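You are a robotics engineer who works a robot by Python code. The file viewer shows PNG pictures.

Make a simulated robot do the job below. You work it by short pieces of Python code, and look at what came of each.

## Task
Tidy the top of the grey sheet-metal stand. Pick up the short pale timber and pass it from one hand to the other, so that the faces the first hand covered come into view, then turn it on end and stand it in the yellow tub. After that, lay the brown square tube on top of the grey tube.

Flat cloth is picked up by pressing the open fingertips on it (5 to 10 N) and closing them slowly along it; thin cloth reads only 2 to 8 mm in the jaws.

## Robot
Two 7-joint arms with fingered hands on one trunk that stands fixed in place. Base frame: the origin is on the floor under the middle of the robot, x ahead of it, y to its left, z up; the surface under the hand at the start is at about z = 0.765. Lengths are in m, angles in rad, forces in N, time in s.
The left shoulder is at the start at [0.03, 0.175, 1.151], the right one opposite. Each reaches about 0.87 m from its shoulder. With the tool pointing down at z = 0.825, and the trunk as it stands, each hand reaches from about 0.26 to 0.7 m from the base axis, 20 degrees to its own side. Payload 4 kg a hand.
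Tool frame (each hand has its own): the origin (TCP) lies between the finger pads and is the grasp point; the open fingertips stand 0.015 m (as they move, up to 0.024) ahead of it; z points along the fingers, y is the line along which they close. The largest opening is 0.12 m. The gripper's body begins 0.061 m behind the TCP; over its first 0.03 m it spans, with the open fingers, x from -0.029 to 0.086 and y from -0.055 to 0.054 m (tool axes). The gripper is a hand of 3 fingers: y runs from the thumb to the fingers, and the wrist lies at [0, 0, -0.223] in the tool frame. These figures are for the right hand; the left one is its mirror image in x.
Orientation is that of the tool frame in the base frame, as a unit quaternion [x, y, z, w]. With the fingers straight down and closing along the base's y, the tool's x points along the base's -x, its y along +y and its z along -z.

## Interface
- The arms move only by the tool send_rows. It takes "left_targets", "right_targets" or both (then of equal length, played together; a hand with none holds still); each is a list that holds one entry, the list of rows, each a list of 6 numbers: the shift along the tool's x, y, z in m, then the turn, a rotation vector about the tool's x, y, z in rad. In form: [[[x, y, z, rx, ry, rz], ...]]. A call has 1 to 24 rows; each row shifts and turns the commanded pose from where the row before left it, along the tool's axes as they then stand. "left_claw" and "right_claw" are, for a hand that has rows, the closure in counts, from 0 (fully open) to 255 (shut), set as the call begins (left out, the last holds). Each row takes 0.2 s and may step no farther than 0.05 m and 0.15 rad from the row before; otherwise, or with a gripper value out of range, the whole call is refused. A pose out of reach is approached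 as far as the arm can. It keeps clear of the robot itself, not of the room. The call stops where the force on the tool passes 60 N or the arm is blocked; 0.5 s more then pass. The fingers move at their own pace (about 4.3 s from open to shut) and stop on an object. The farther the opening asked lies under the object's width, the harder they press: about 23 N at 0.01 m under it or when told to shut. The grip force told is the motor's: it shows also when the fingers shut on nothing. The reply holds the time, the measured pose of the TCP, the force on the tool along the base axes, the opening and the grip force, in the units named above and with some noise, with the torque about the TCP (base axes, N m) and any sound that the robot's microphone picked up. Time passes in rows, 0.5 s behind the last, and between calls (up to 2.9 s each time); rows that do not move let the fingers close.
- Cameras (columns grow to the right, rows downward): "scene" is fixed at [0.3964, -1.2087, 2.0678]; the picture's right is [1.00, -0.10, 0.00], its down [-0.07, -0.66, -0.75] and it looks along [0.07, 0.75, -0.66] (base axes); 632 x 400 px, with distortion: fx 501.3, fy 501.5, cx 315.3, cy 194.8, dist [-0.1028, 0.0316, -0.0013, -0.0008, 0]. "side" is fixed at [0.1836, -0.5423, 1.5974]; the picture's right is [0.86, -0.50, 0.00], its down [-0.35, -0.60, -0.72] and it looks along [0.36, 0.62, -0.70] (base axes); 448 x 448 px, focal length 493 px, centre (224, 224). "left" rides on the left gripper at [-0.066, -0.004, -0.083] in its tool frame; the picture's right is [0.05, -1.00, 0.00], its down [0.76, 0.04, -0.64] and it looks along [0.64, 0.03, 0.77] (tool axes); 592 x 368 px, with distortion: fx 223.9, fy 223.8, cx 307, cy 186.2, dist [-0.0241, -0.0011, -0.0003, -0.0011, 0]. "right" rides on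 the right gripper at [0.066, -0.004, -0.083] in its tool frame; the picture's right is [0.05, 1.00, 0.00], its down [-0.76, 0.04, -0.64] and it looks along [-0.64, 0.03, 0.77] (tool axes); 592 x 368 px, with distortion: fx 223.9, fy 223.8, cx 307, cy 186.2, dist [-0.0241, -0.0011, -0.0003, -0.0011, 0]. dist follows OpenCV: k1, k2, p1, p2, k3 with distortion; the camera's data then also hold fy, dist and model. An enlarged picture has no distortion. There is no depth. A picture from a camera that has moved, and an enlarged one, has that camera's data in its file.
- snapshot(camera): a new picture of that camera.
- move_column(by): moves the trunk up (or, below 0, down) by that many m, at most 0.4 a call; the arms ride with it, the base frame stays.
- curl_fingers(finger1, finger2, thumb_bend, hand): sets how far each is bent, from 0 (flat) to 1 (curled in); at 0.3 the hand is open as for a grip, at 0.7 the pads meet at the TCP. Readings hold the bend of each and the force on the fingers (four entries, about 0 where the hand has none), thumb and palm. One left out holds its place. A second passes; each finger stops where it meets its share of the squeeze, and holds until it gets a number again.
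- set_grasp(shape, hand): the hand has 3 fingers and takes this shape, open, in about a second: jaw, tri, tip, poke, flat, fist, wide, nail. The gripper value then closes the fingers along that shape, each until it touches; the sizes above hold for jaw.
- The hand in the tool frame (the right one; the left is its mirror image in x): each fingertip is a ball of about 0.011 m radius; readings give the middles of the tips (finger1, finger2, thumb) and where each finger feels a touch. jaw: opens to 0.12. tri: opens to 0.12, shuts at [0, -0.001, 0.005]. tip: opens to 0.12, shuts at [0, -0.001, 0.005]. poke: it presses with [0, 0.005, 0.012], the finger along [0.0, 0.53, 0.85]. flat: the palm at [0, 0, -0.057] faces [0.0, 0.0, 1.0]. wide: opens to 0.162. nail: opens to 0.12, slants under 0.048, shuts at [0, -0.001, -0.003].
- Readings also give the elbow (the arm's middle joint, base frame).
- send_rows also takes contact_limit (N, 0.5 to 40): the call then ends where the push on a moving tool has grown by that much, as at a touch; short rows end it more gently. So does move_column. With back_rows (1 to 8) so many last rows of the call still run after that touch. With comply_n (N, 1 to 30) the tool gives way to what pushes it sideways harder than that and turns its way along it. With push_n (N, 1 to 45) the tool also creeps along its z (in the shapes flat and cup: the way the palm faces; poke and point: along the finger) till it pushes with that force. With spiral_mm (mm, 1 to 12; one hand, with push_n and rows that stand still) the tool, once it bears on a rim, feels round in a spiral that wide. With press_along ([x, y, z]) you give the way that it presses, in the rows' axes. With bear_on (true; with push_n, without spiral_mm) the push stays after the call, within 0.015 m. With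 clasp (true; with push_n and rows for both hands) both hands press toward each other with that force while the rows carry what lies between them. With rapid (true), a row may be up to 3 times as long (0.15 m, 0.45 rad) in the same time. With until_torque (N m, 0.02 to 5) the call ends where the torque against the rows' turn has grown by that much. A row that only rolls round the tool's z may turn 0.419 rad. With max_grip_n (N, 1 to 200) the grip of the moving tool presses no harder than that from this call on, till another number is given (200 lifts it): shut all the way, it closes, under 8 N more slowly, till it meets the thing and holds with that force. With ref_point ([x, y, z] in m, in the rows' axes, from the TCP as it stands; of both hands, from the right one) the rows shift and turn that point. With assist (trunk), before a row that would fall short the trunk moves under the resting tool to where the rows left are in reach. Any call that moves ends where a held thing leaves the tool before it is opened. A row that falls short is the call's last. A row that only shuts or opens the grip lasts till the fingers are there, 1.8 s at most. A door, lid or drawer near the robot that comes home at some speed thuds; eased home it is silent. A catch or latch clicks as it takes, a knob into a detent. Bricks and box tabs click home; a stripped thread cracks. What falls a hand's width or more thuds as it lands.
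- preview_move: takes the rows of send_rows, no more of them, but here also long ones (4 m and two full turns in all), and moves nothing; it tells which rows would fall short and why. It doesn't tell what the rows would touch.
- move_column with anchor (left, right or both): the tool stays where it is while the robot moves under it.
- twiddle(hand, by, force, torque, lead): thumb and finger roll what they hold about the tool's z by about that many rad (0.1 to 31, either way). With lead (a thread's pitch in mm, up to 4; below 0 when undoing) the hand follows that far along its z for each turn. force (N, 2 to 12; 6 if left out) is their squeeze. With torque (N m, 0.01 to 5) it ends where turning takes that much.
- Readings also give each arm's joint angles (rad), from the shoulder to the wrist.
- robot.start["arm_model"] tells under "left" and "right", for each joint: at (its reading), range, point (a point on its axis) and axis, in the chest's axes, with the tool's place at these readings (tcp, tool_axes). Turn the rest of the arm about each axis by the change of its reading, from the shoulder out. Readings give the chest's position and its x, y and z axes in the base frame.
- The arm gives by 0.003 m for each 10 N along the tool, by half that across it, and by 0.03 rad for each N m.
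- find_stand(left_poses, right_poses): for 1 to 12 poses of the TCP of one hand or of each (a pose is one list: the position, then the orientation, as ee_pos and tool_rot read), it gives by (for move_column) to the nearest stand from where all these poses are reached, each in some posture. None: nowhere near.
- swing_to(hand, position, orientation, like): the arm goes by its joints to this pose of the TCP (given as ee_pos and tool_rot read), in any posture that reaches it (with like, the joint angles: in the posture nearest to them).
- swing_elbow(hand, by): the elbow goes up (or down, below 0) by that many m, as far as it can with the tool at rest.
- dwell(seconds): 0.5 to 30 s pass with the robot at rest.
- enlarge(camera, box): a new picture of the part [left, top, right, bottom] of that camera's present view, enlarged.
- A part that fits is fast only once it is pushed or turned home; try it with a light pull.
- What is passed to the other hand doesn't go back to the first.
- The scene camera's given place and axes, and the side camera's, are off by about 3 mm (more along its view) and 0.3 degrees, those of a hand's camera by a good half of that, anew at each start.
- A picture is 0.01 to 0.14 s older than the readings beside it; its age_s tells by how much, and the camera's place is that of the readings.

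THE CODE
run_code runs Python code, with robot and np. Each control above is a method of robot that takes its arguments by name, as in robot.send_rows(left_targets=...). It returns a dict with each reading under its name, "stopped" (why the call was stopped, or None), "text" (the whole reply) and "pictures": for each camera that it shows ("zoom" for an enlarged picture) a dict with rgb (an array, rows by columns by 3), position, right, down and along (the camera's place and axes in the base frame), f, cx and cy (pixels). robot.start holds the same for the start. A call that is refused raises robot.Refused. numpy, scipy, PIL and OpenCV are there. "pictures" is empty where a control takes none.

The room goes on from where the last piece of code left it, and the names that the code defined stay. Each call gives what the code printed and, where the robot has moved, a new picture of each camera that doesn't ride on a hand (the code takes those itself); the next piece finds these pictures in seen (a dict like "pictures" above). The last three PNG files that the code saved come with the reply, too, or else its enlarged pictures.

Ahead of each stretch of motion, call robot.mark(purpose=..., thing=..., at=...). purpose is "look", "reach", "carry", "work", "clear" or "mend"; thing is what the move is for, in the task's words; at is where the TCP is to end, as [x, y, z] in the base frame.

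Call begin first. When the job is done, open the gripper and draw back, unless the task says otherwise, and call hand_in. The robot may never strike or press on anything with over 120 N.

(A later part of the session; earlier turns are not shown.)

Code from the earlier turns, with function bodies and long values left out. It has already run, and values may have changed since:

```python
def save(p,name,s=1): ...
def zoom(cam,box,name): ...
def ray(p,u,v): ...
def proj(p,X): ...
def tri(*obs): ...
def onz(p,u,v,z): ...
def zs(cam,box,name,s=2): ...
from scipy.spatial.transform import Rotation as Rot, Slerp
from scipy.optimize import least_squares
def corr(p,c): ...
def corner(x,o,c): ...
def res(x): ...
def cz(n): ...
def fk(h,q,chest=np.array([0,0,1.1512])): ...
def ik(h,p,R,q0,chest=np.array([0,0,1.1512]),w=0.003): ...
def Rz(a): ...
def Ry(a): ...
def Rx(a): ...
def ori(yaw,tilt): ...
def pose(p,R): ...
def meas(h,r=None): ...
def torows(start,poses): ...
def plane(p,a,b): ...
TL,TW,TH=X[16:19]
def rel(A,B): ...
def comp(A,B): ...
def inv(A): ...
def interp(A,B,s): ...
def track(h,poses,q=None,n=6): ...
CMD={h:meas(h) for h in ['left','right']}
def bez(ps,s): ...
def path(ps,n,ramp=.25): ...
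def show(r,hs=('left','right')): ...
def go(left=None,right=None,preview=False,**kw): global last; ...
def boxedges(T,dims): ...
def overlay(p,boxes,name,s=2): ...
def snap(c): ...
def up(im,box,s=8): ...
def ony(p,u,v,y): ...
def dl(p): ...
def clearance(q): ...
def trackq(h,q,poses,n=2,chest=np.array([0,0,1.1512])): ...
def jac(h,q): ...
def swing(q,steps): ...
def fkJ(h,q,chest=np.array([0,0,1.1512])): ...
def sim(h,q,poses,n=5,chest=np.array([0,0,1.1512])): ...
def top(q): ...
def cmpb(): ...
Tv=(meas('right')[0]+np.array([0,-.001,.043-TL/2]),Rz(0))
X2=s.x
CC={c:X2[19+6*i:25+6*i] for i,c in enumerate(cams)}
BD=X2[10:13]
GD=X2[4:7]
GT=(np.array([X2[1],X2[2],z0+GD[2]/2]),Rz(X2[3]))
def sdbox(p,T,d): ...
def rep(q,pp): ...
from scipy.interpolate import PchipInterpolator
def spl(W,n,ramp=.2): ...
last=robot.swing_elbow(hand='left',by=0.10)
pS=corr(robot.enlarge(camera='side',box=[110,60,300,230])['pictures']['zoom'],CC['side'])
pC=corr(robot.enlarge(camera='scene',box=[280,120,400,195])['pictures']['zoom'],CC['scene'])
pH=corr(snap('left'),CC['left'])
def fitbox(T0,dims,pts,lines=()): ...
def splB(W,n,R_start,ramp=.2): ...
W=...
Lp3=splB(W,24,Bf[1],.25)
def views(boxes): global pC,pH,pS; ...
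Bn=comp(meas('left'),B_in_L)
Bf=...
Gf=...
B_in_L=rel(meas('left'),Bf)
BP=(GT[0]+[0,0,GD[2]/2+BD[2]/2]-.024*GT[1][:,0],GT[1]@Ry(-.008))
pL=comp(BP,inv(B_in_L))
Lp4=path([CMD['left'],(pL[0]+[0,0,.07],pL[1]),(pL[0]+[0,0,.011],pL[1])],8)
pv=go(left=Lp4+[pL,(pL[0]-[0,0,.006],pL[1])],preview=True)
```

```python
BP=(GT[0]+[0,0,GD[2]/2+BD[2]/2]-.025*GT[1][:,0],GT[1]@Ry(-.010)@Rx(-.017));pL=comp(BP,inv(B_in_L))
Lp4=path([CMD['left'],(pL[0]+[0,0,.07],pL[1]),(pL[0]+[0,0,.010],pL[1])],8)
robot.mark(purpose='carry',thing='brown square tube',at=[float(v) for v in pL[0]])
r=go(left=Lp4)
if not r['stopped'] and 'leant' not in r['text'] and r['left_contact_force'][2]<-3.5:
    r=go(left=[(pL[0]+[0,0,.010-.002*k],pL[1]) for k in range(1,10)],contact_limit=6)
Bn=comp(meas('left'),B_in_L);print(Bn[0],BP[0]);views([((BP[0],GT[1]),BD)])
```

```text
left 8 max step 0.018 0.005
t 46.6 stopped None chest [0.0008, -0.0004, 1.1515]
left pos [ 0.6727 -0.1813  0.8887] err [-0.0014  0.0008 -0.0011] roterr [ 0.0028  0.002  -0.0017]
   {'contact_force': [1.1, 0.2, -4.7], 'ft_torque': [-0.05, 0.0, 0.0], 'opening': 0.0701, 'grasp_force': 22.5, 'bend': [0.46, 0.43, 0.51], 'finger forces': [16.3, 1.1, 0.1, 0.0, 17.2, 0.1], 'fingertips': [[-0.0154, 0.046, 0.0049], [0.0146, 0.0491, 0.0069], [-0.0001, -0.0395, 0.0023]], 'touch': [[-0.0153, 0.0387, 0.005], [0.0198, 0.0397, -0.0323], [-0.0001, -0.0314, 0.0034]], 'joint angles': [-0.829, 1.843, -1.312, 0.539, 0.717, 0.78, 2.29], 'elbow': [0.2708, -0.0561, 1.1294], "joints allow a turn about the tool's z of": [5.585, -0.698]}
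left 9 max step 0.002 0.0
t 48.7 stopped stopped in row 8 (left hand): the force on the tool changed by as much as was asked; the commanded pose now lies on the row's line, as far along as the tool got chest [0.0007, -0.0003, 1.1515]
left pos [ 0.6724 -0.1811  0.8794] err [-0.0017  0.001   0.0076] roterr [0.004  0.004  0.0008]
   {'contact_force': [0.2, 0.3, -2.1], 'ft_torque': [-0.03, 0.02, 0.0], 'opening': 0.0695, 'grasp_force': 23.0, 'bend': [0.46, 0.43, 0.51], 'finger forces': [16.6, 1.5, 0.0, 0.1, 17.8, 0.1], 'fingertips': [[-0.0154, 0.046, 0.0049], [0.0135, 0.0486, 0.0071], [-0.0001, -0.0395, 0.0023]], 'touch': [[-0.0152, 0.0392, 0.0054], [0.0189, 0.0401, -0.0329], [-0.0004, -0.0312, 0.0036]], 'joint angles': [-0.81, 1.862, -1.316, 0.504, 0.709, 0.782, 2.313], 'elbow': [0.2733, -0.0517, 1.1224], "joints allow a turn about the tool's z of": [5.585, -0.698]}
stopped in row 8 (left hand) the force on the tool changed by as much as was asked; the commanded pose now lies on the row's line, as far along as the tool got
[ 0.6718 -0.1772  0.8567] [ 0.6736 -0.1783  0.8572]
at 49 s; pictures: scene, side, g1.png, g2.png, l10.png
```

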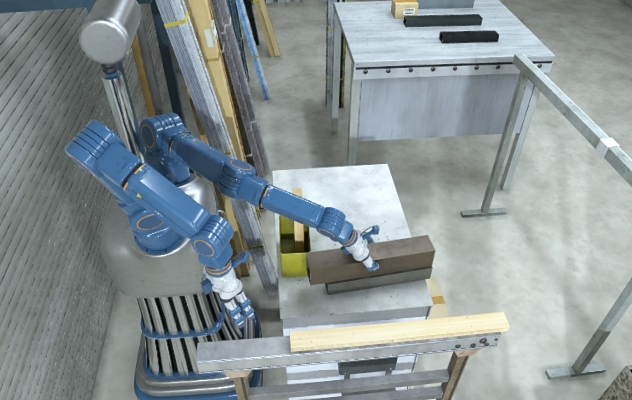

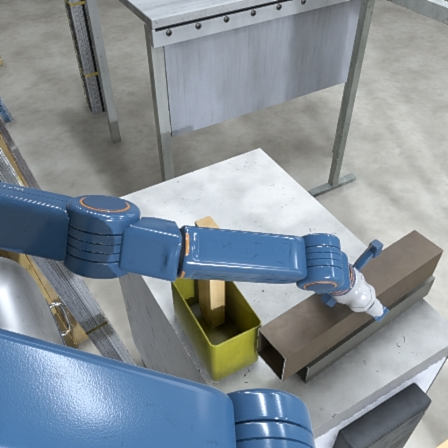

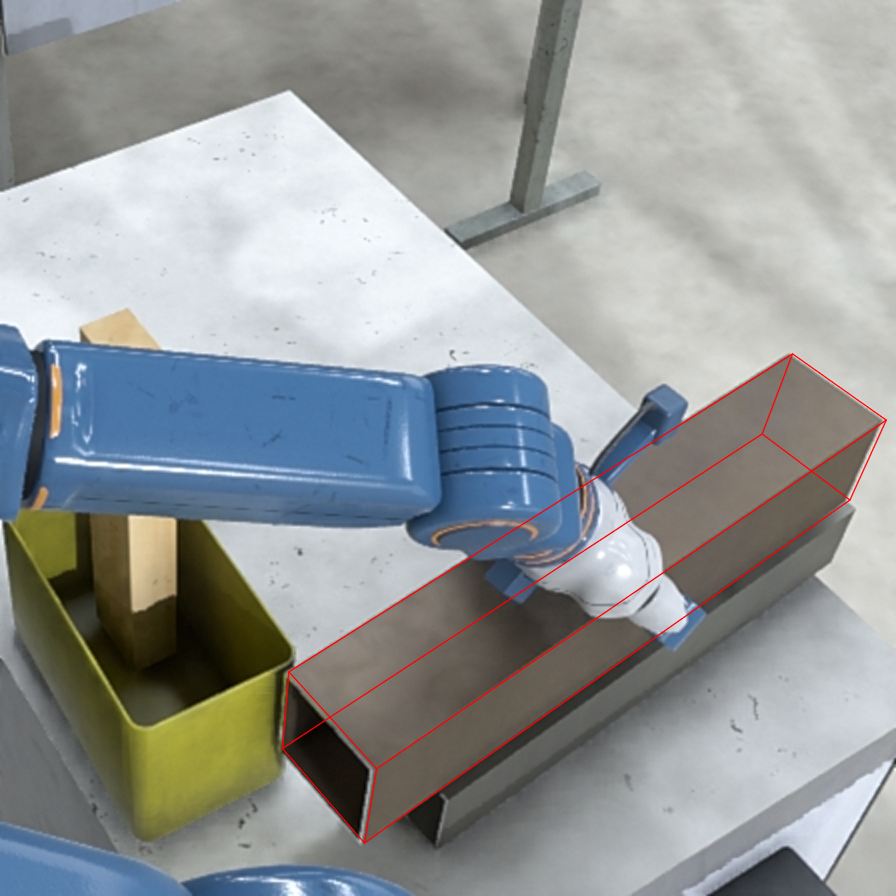

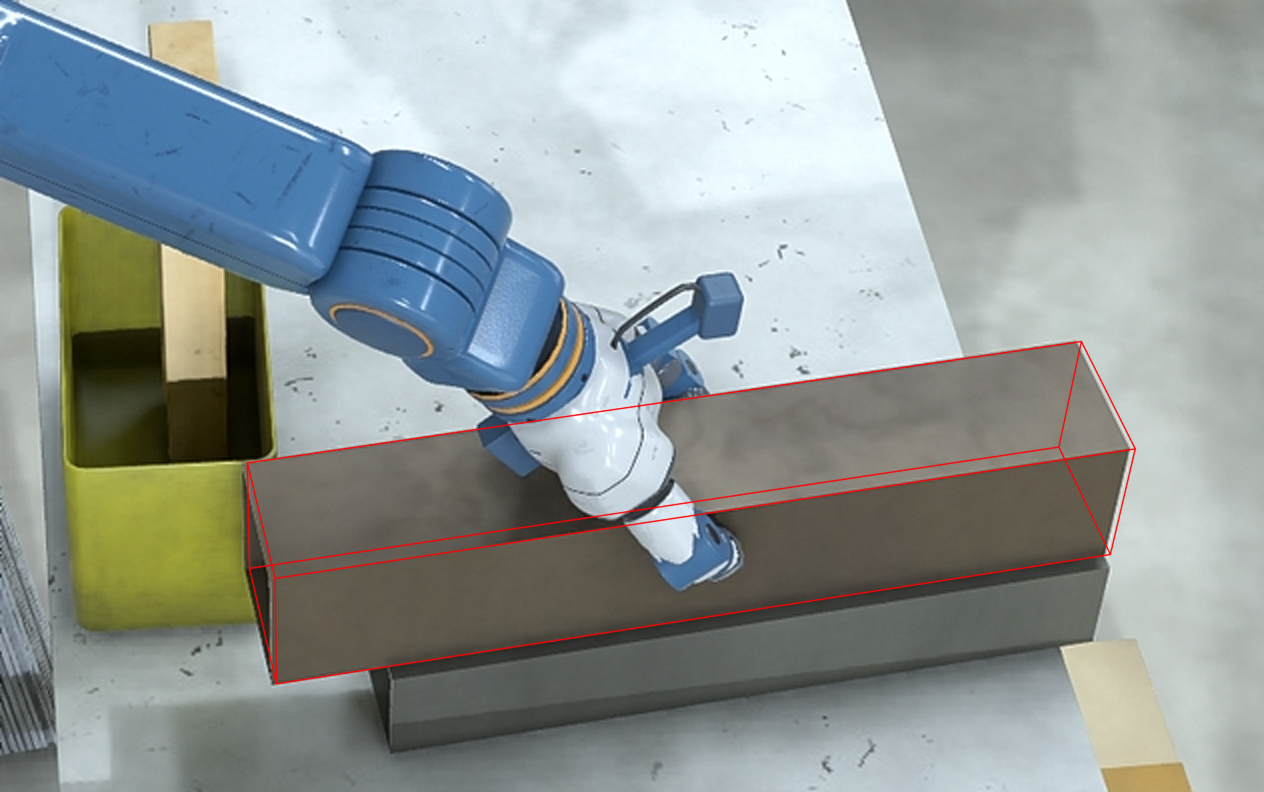

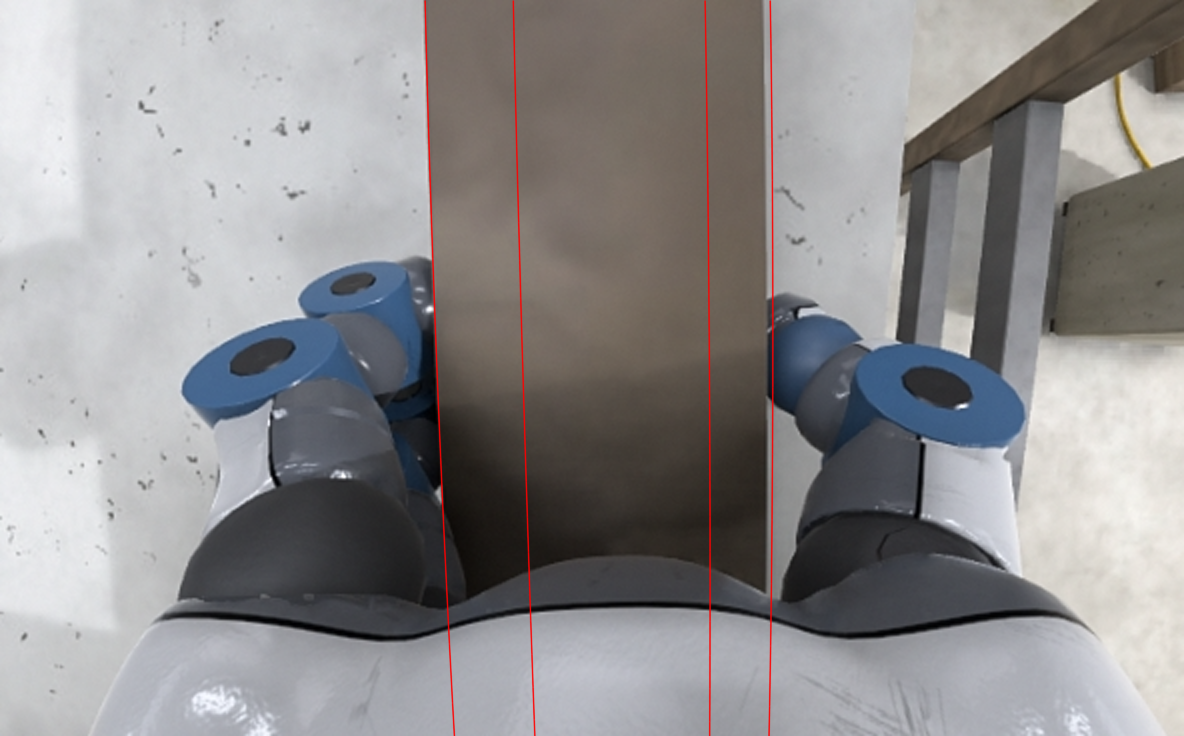

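```python
A=CMD['left'];end=(np.array([.635,-.14,1.10]),A[1])
Lp5=path([A,(A[0]+[-.005,0,.10],A[1]),(A[0]+[-.01,0,.14],A[1]),end],9)
for q,pp in zip(sim('left',last['left_joint angles'],Lp5),Lp5):print(pp[0],fk('left',q)[2][3],rep(q,pp)[:40])
pv=go(left=Lp5,preview=True)
if 'every row is in reach' in pv['text']:
    robot.mark(purpose='clear',thing='brown square tube',at=[float(v) for v in end[0]])
    r=go(left=[A],left_claw=40)
    if not r['stopped']:r=go(left=Lp5,left_claw=0)
pS=corr(robot.enlarge(camera='side',box=[160,130,448,418])['pictures']['zoom'],CC['side'])
pC=corr(robot.enlarge(camera='scene',box=[270,180,450,300])['pictures']['zoom'],CC['scene'])
overlay(pS,[(Tv,[TH,TW,TL])],'g1.png');overlay(pC,[(Tv,[TH,TW,TL]),((BP[0],GT[1]),BD)],'g2.png');cmpb()
```

```text
[ 0.672  -0.1811  0.887 ] [ 0.2743 -0.0519  1.1261] bundle [0.416 0.238] arm-timber 0.129 tu
[ 0.6708 -0.181   0.9097] [ 0.2676 -0.0602  1.1442] bundle [0.422 0.238] arm-timber 0.145 tu
[ 0.6684 -0.1805  0.9437] [ 0.2596 -0.0675  1.1688] bundle [0.426 0.238] arm-timber 0.169 tu
[ 0.6649 -0.1784  0.9776] [ 0.2515 -0.0722  1.1924] bundle [0.427 0.238] arm-timber 0.192 tu
[ 0.6596 -0.1734  1.0109] [ 0.2417 -0.0756  1.2167] bundle [0.427 0.238] arm-timber 0.205 tu
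[ 0.6524 -0.1646  1.0431] [ 0.2297 -0.0776  1.2417] bundle [0.426 0.238] arm-timber 0.215 tu
[ 0.6436 -0.1526  1.0738] [ 0.2165 -0.0776  1.2667] bundle [0.422 0.238] arm-timber 0.227 tu
[ 0.6372 -0.1433  1.0935] [ 0.2076 -0.0762  1.2827] bundle [0.418 0.238] arm-timber 0.235 tu
[ 0.635 -0.14   1.1  ] [ 0.2047 -0.0755  1.2879] bundle [0.417 0.238] arm-timber 0.239 tu
left 9 max step 0.034 0.0
every row is in reach
left fingertips at the last pose, as now bent (base frame): [[0.644, -0.092, 1.106], [0.621, -0.091, 1.086], [0.641, -0.179, 1.097]]
left 1 max step 0.0 0.0
t 52.1 stopped None chest [-0.0, -0.0001, 1.1504]
left pos [ 0.6726 -0.1811  0.8789] err [ 0.0002  0.     -0.0005] roterr [-0.001  -0.0045 -0.0025]
   {'contact_force': [-0.6, 0.2, -0.5], 'mean force': [-0.04, 0.38, 0.22], 'ft_torque': [0.03, -0.04, 0.01], 'opening': 0.1029, 'grasp_force': 0.0, 'bend': [0.36, 0.36, 0.36], 'finger forces': [0.0, 0.1, 0.1, 0.0, 0.0, 0.0], 'fingertips': [[-0.0156, 0.0612, 0.005], [0.0151, 0.0622, 0.0056], [0.0006, -0.0619, 0.0039]], 'joint angles': [-0.805, 1.866, -1.319, 0.494, 0.705, 0.784, 2.318], 'elbow': [0.2732, -0.0529, 1.1227], "joints allow a turn about the tool's z of": [5.585, -0.698]}
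left 9 max step 0.034 0.0
t 54.4 stopped None chest [-0.0001, -0.0001, 1.1504]
left pos [ 0.6343 -0.1381  1.0988] err [-0.0007  0.0019 -0.0012] roterr [-0.001  -0.0045 -0.0025]
   {'contact_force': [0.4, -0.6, 0.3], 'ft_torque': [0.02, -0.02, -0.01], 'opening': 0.1186, 'grasp_force': 0.0, 'bend': [0.3, 0.3, 0.31], 'finger forces': [0.0, 0.1, 0.0, 0.0, 0.1, 0.0], 'fingertips': [[-0.0151, 0.0719, 0.0056], [0.0158, 0.0703, 0.0047], [-0.0003, -0.0719, 0.0028]], 'joint angles': [-1.127, 1.403, -1.281, 1.056, 0.693, 0.846, 1.962], 'elbow': [0.2023, -0.0766, 1.2896], "joints allow a turn about the tool's z of": [5.76, -1.222]}
at 54 s; pictures: scene, side, g1.png, g2.png, cmp.png
```

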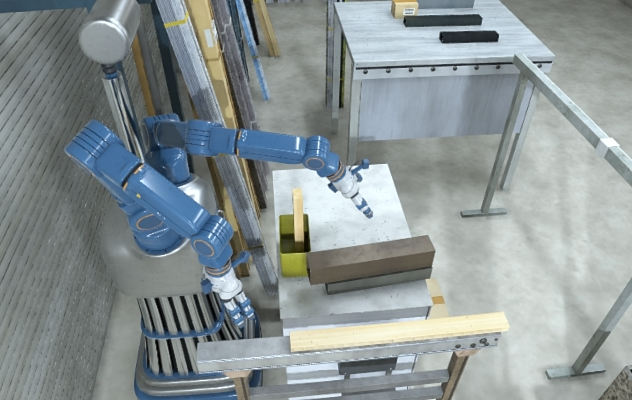

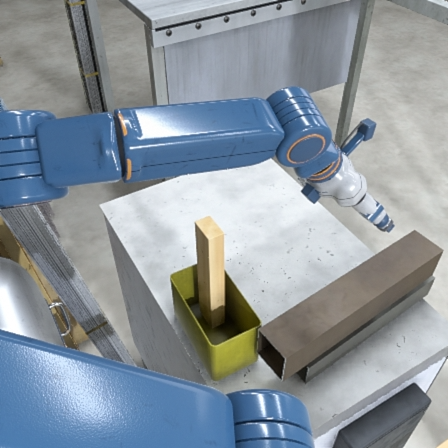

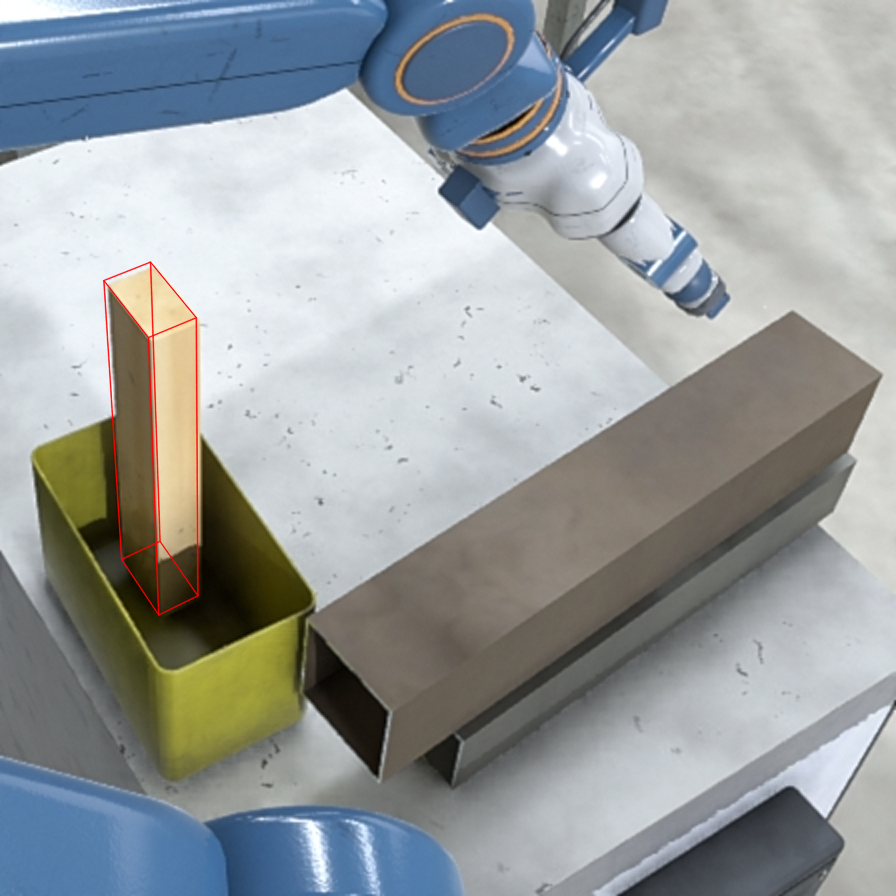

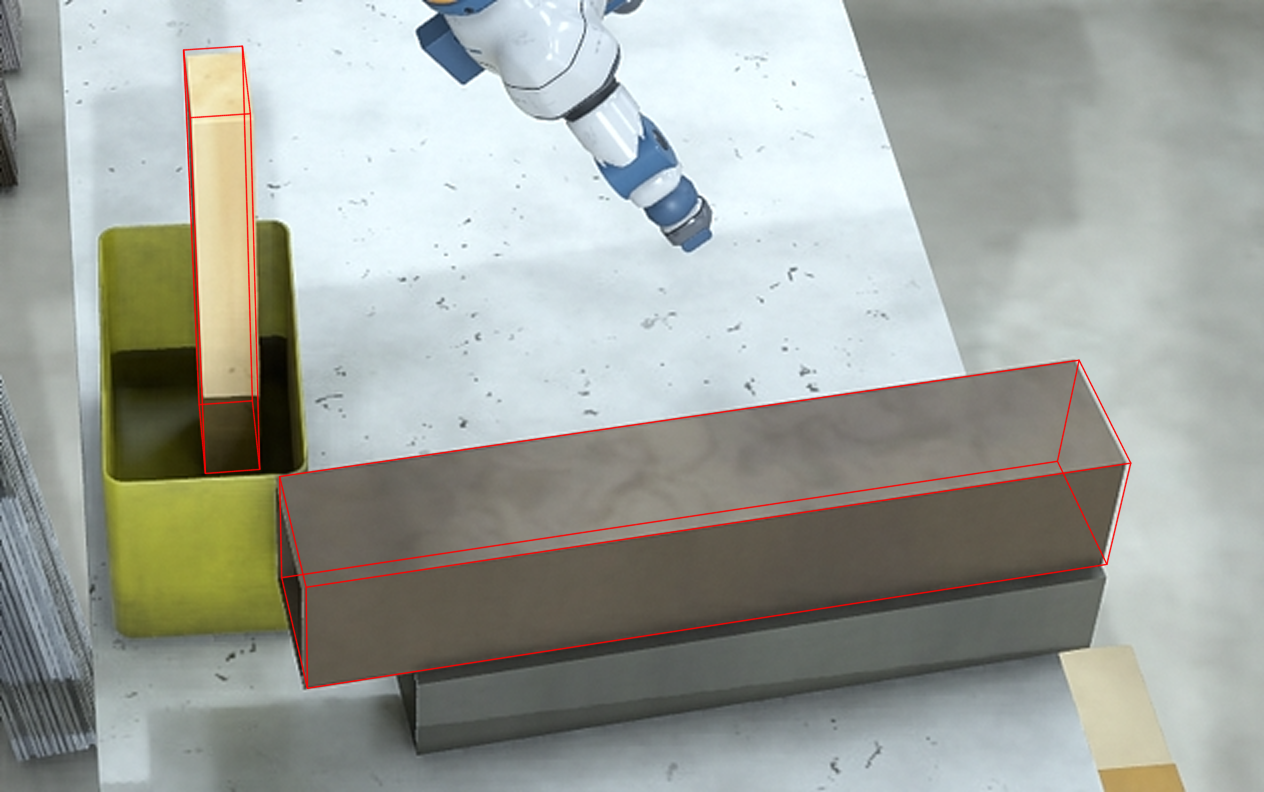

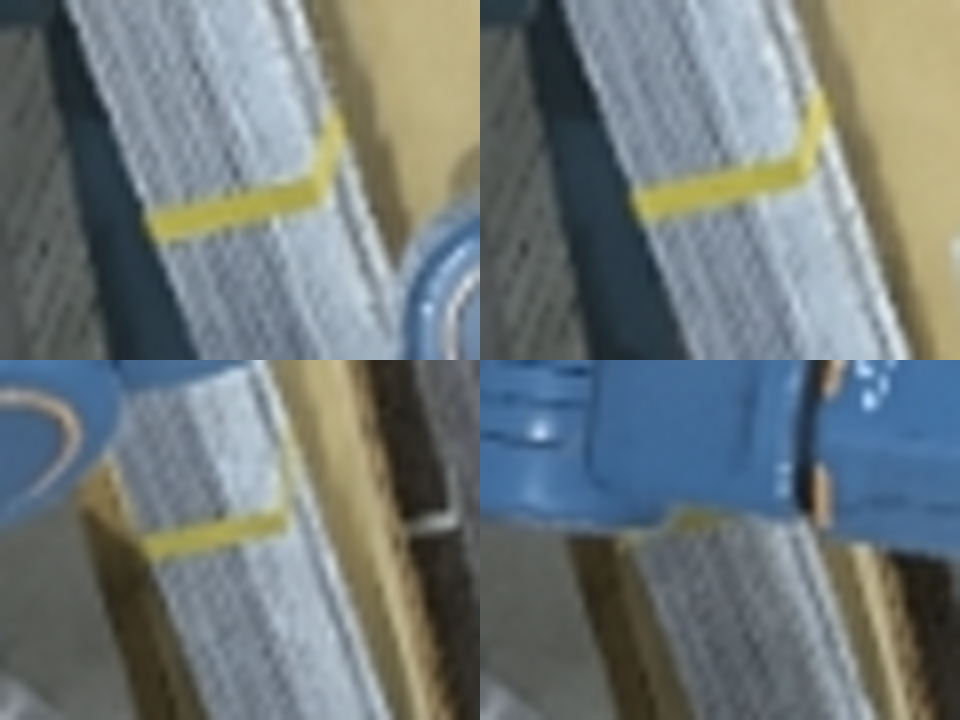

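Request:
hand_in()

```text
Handed in.
```

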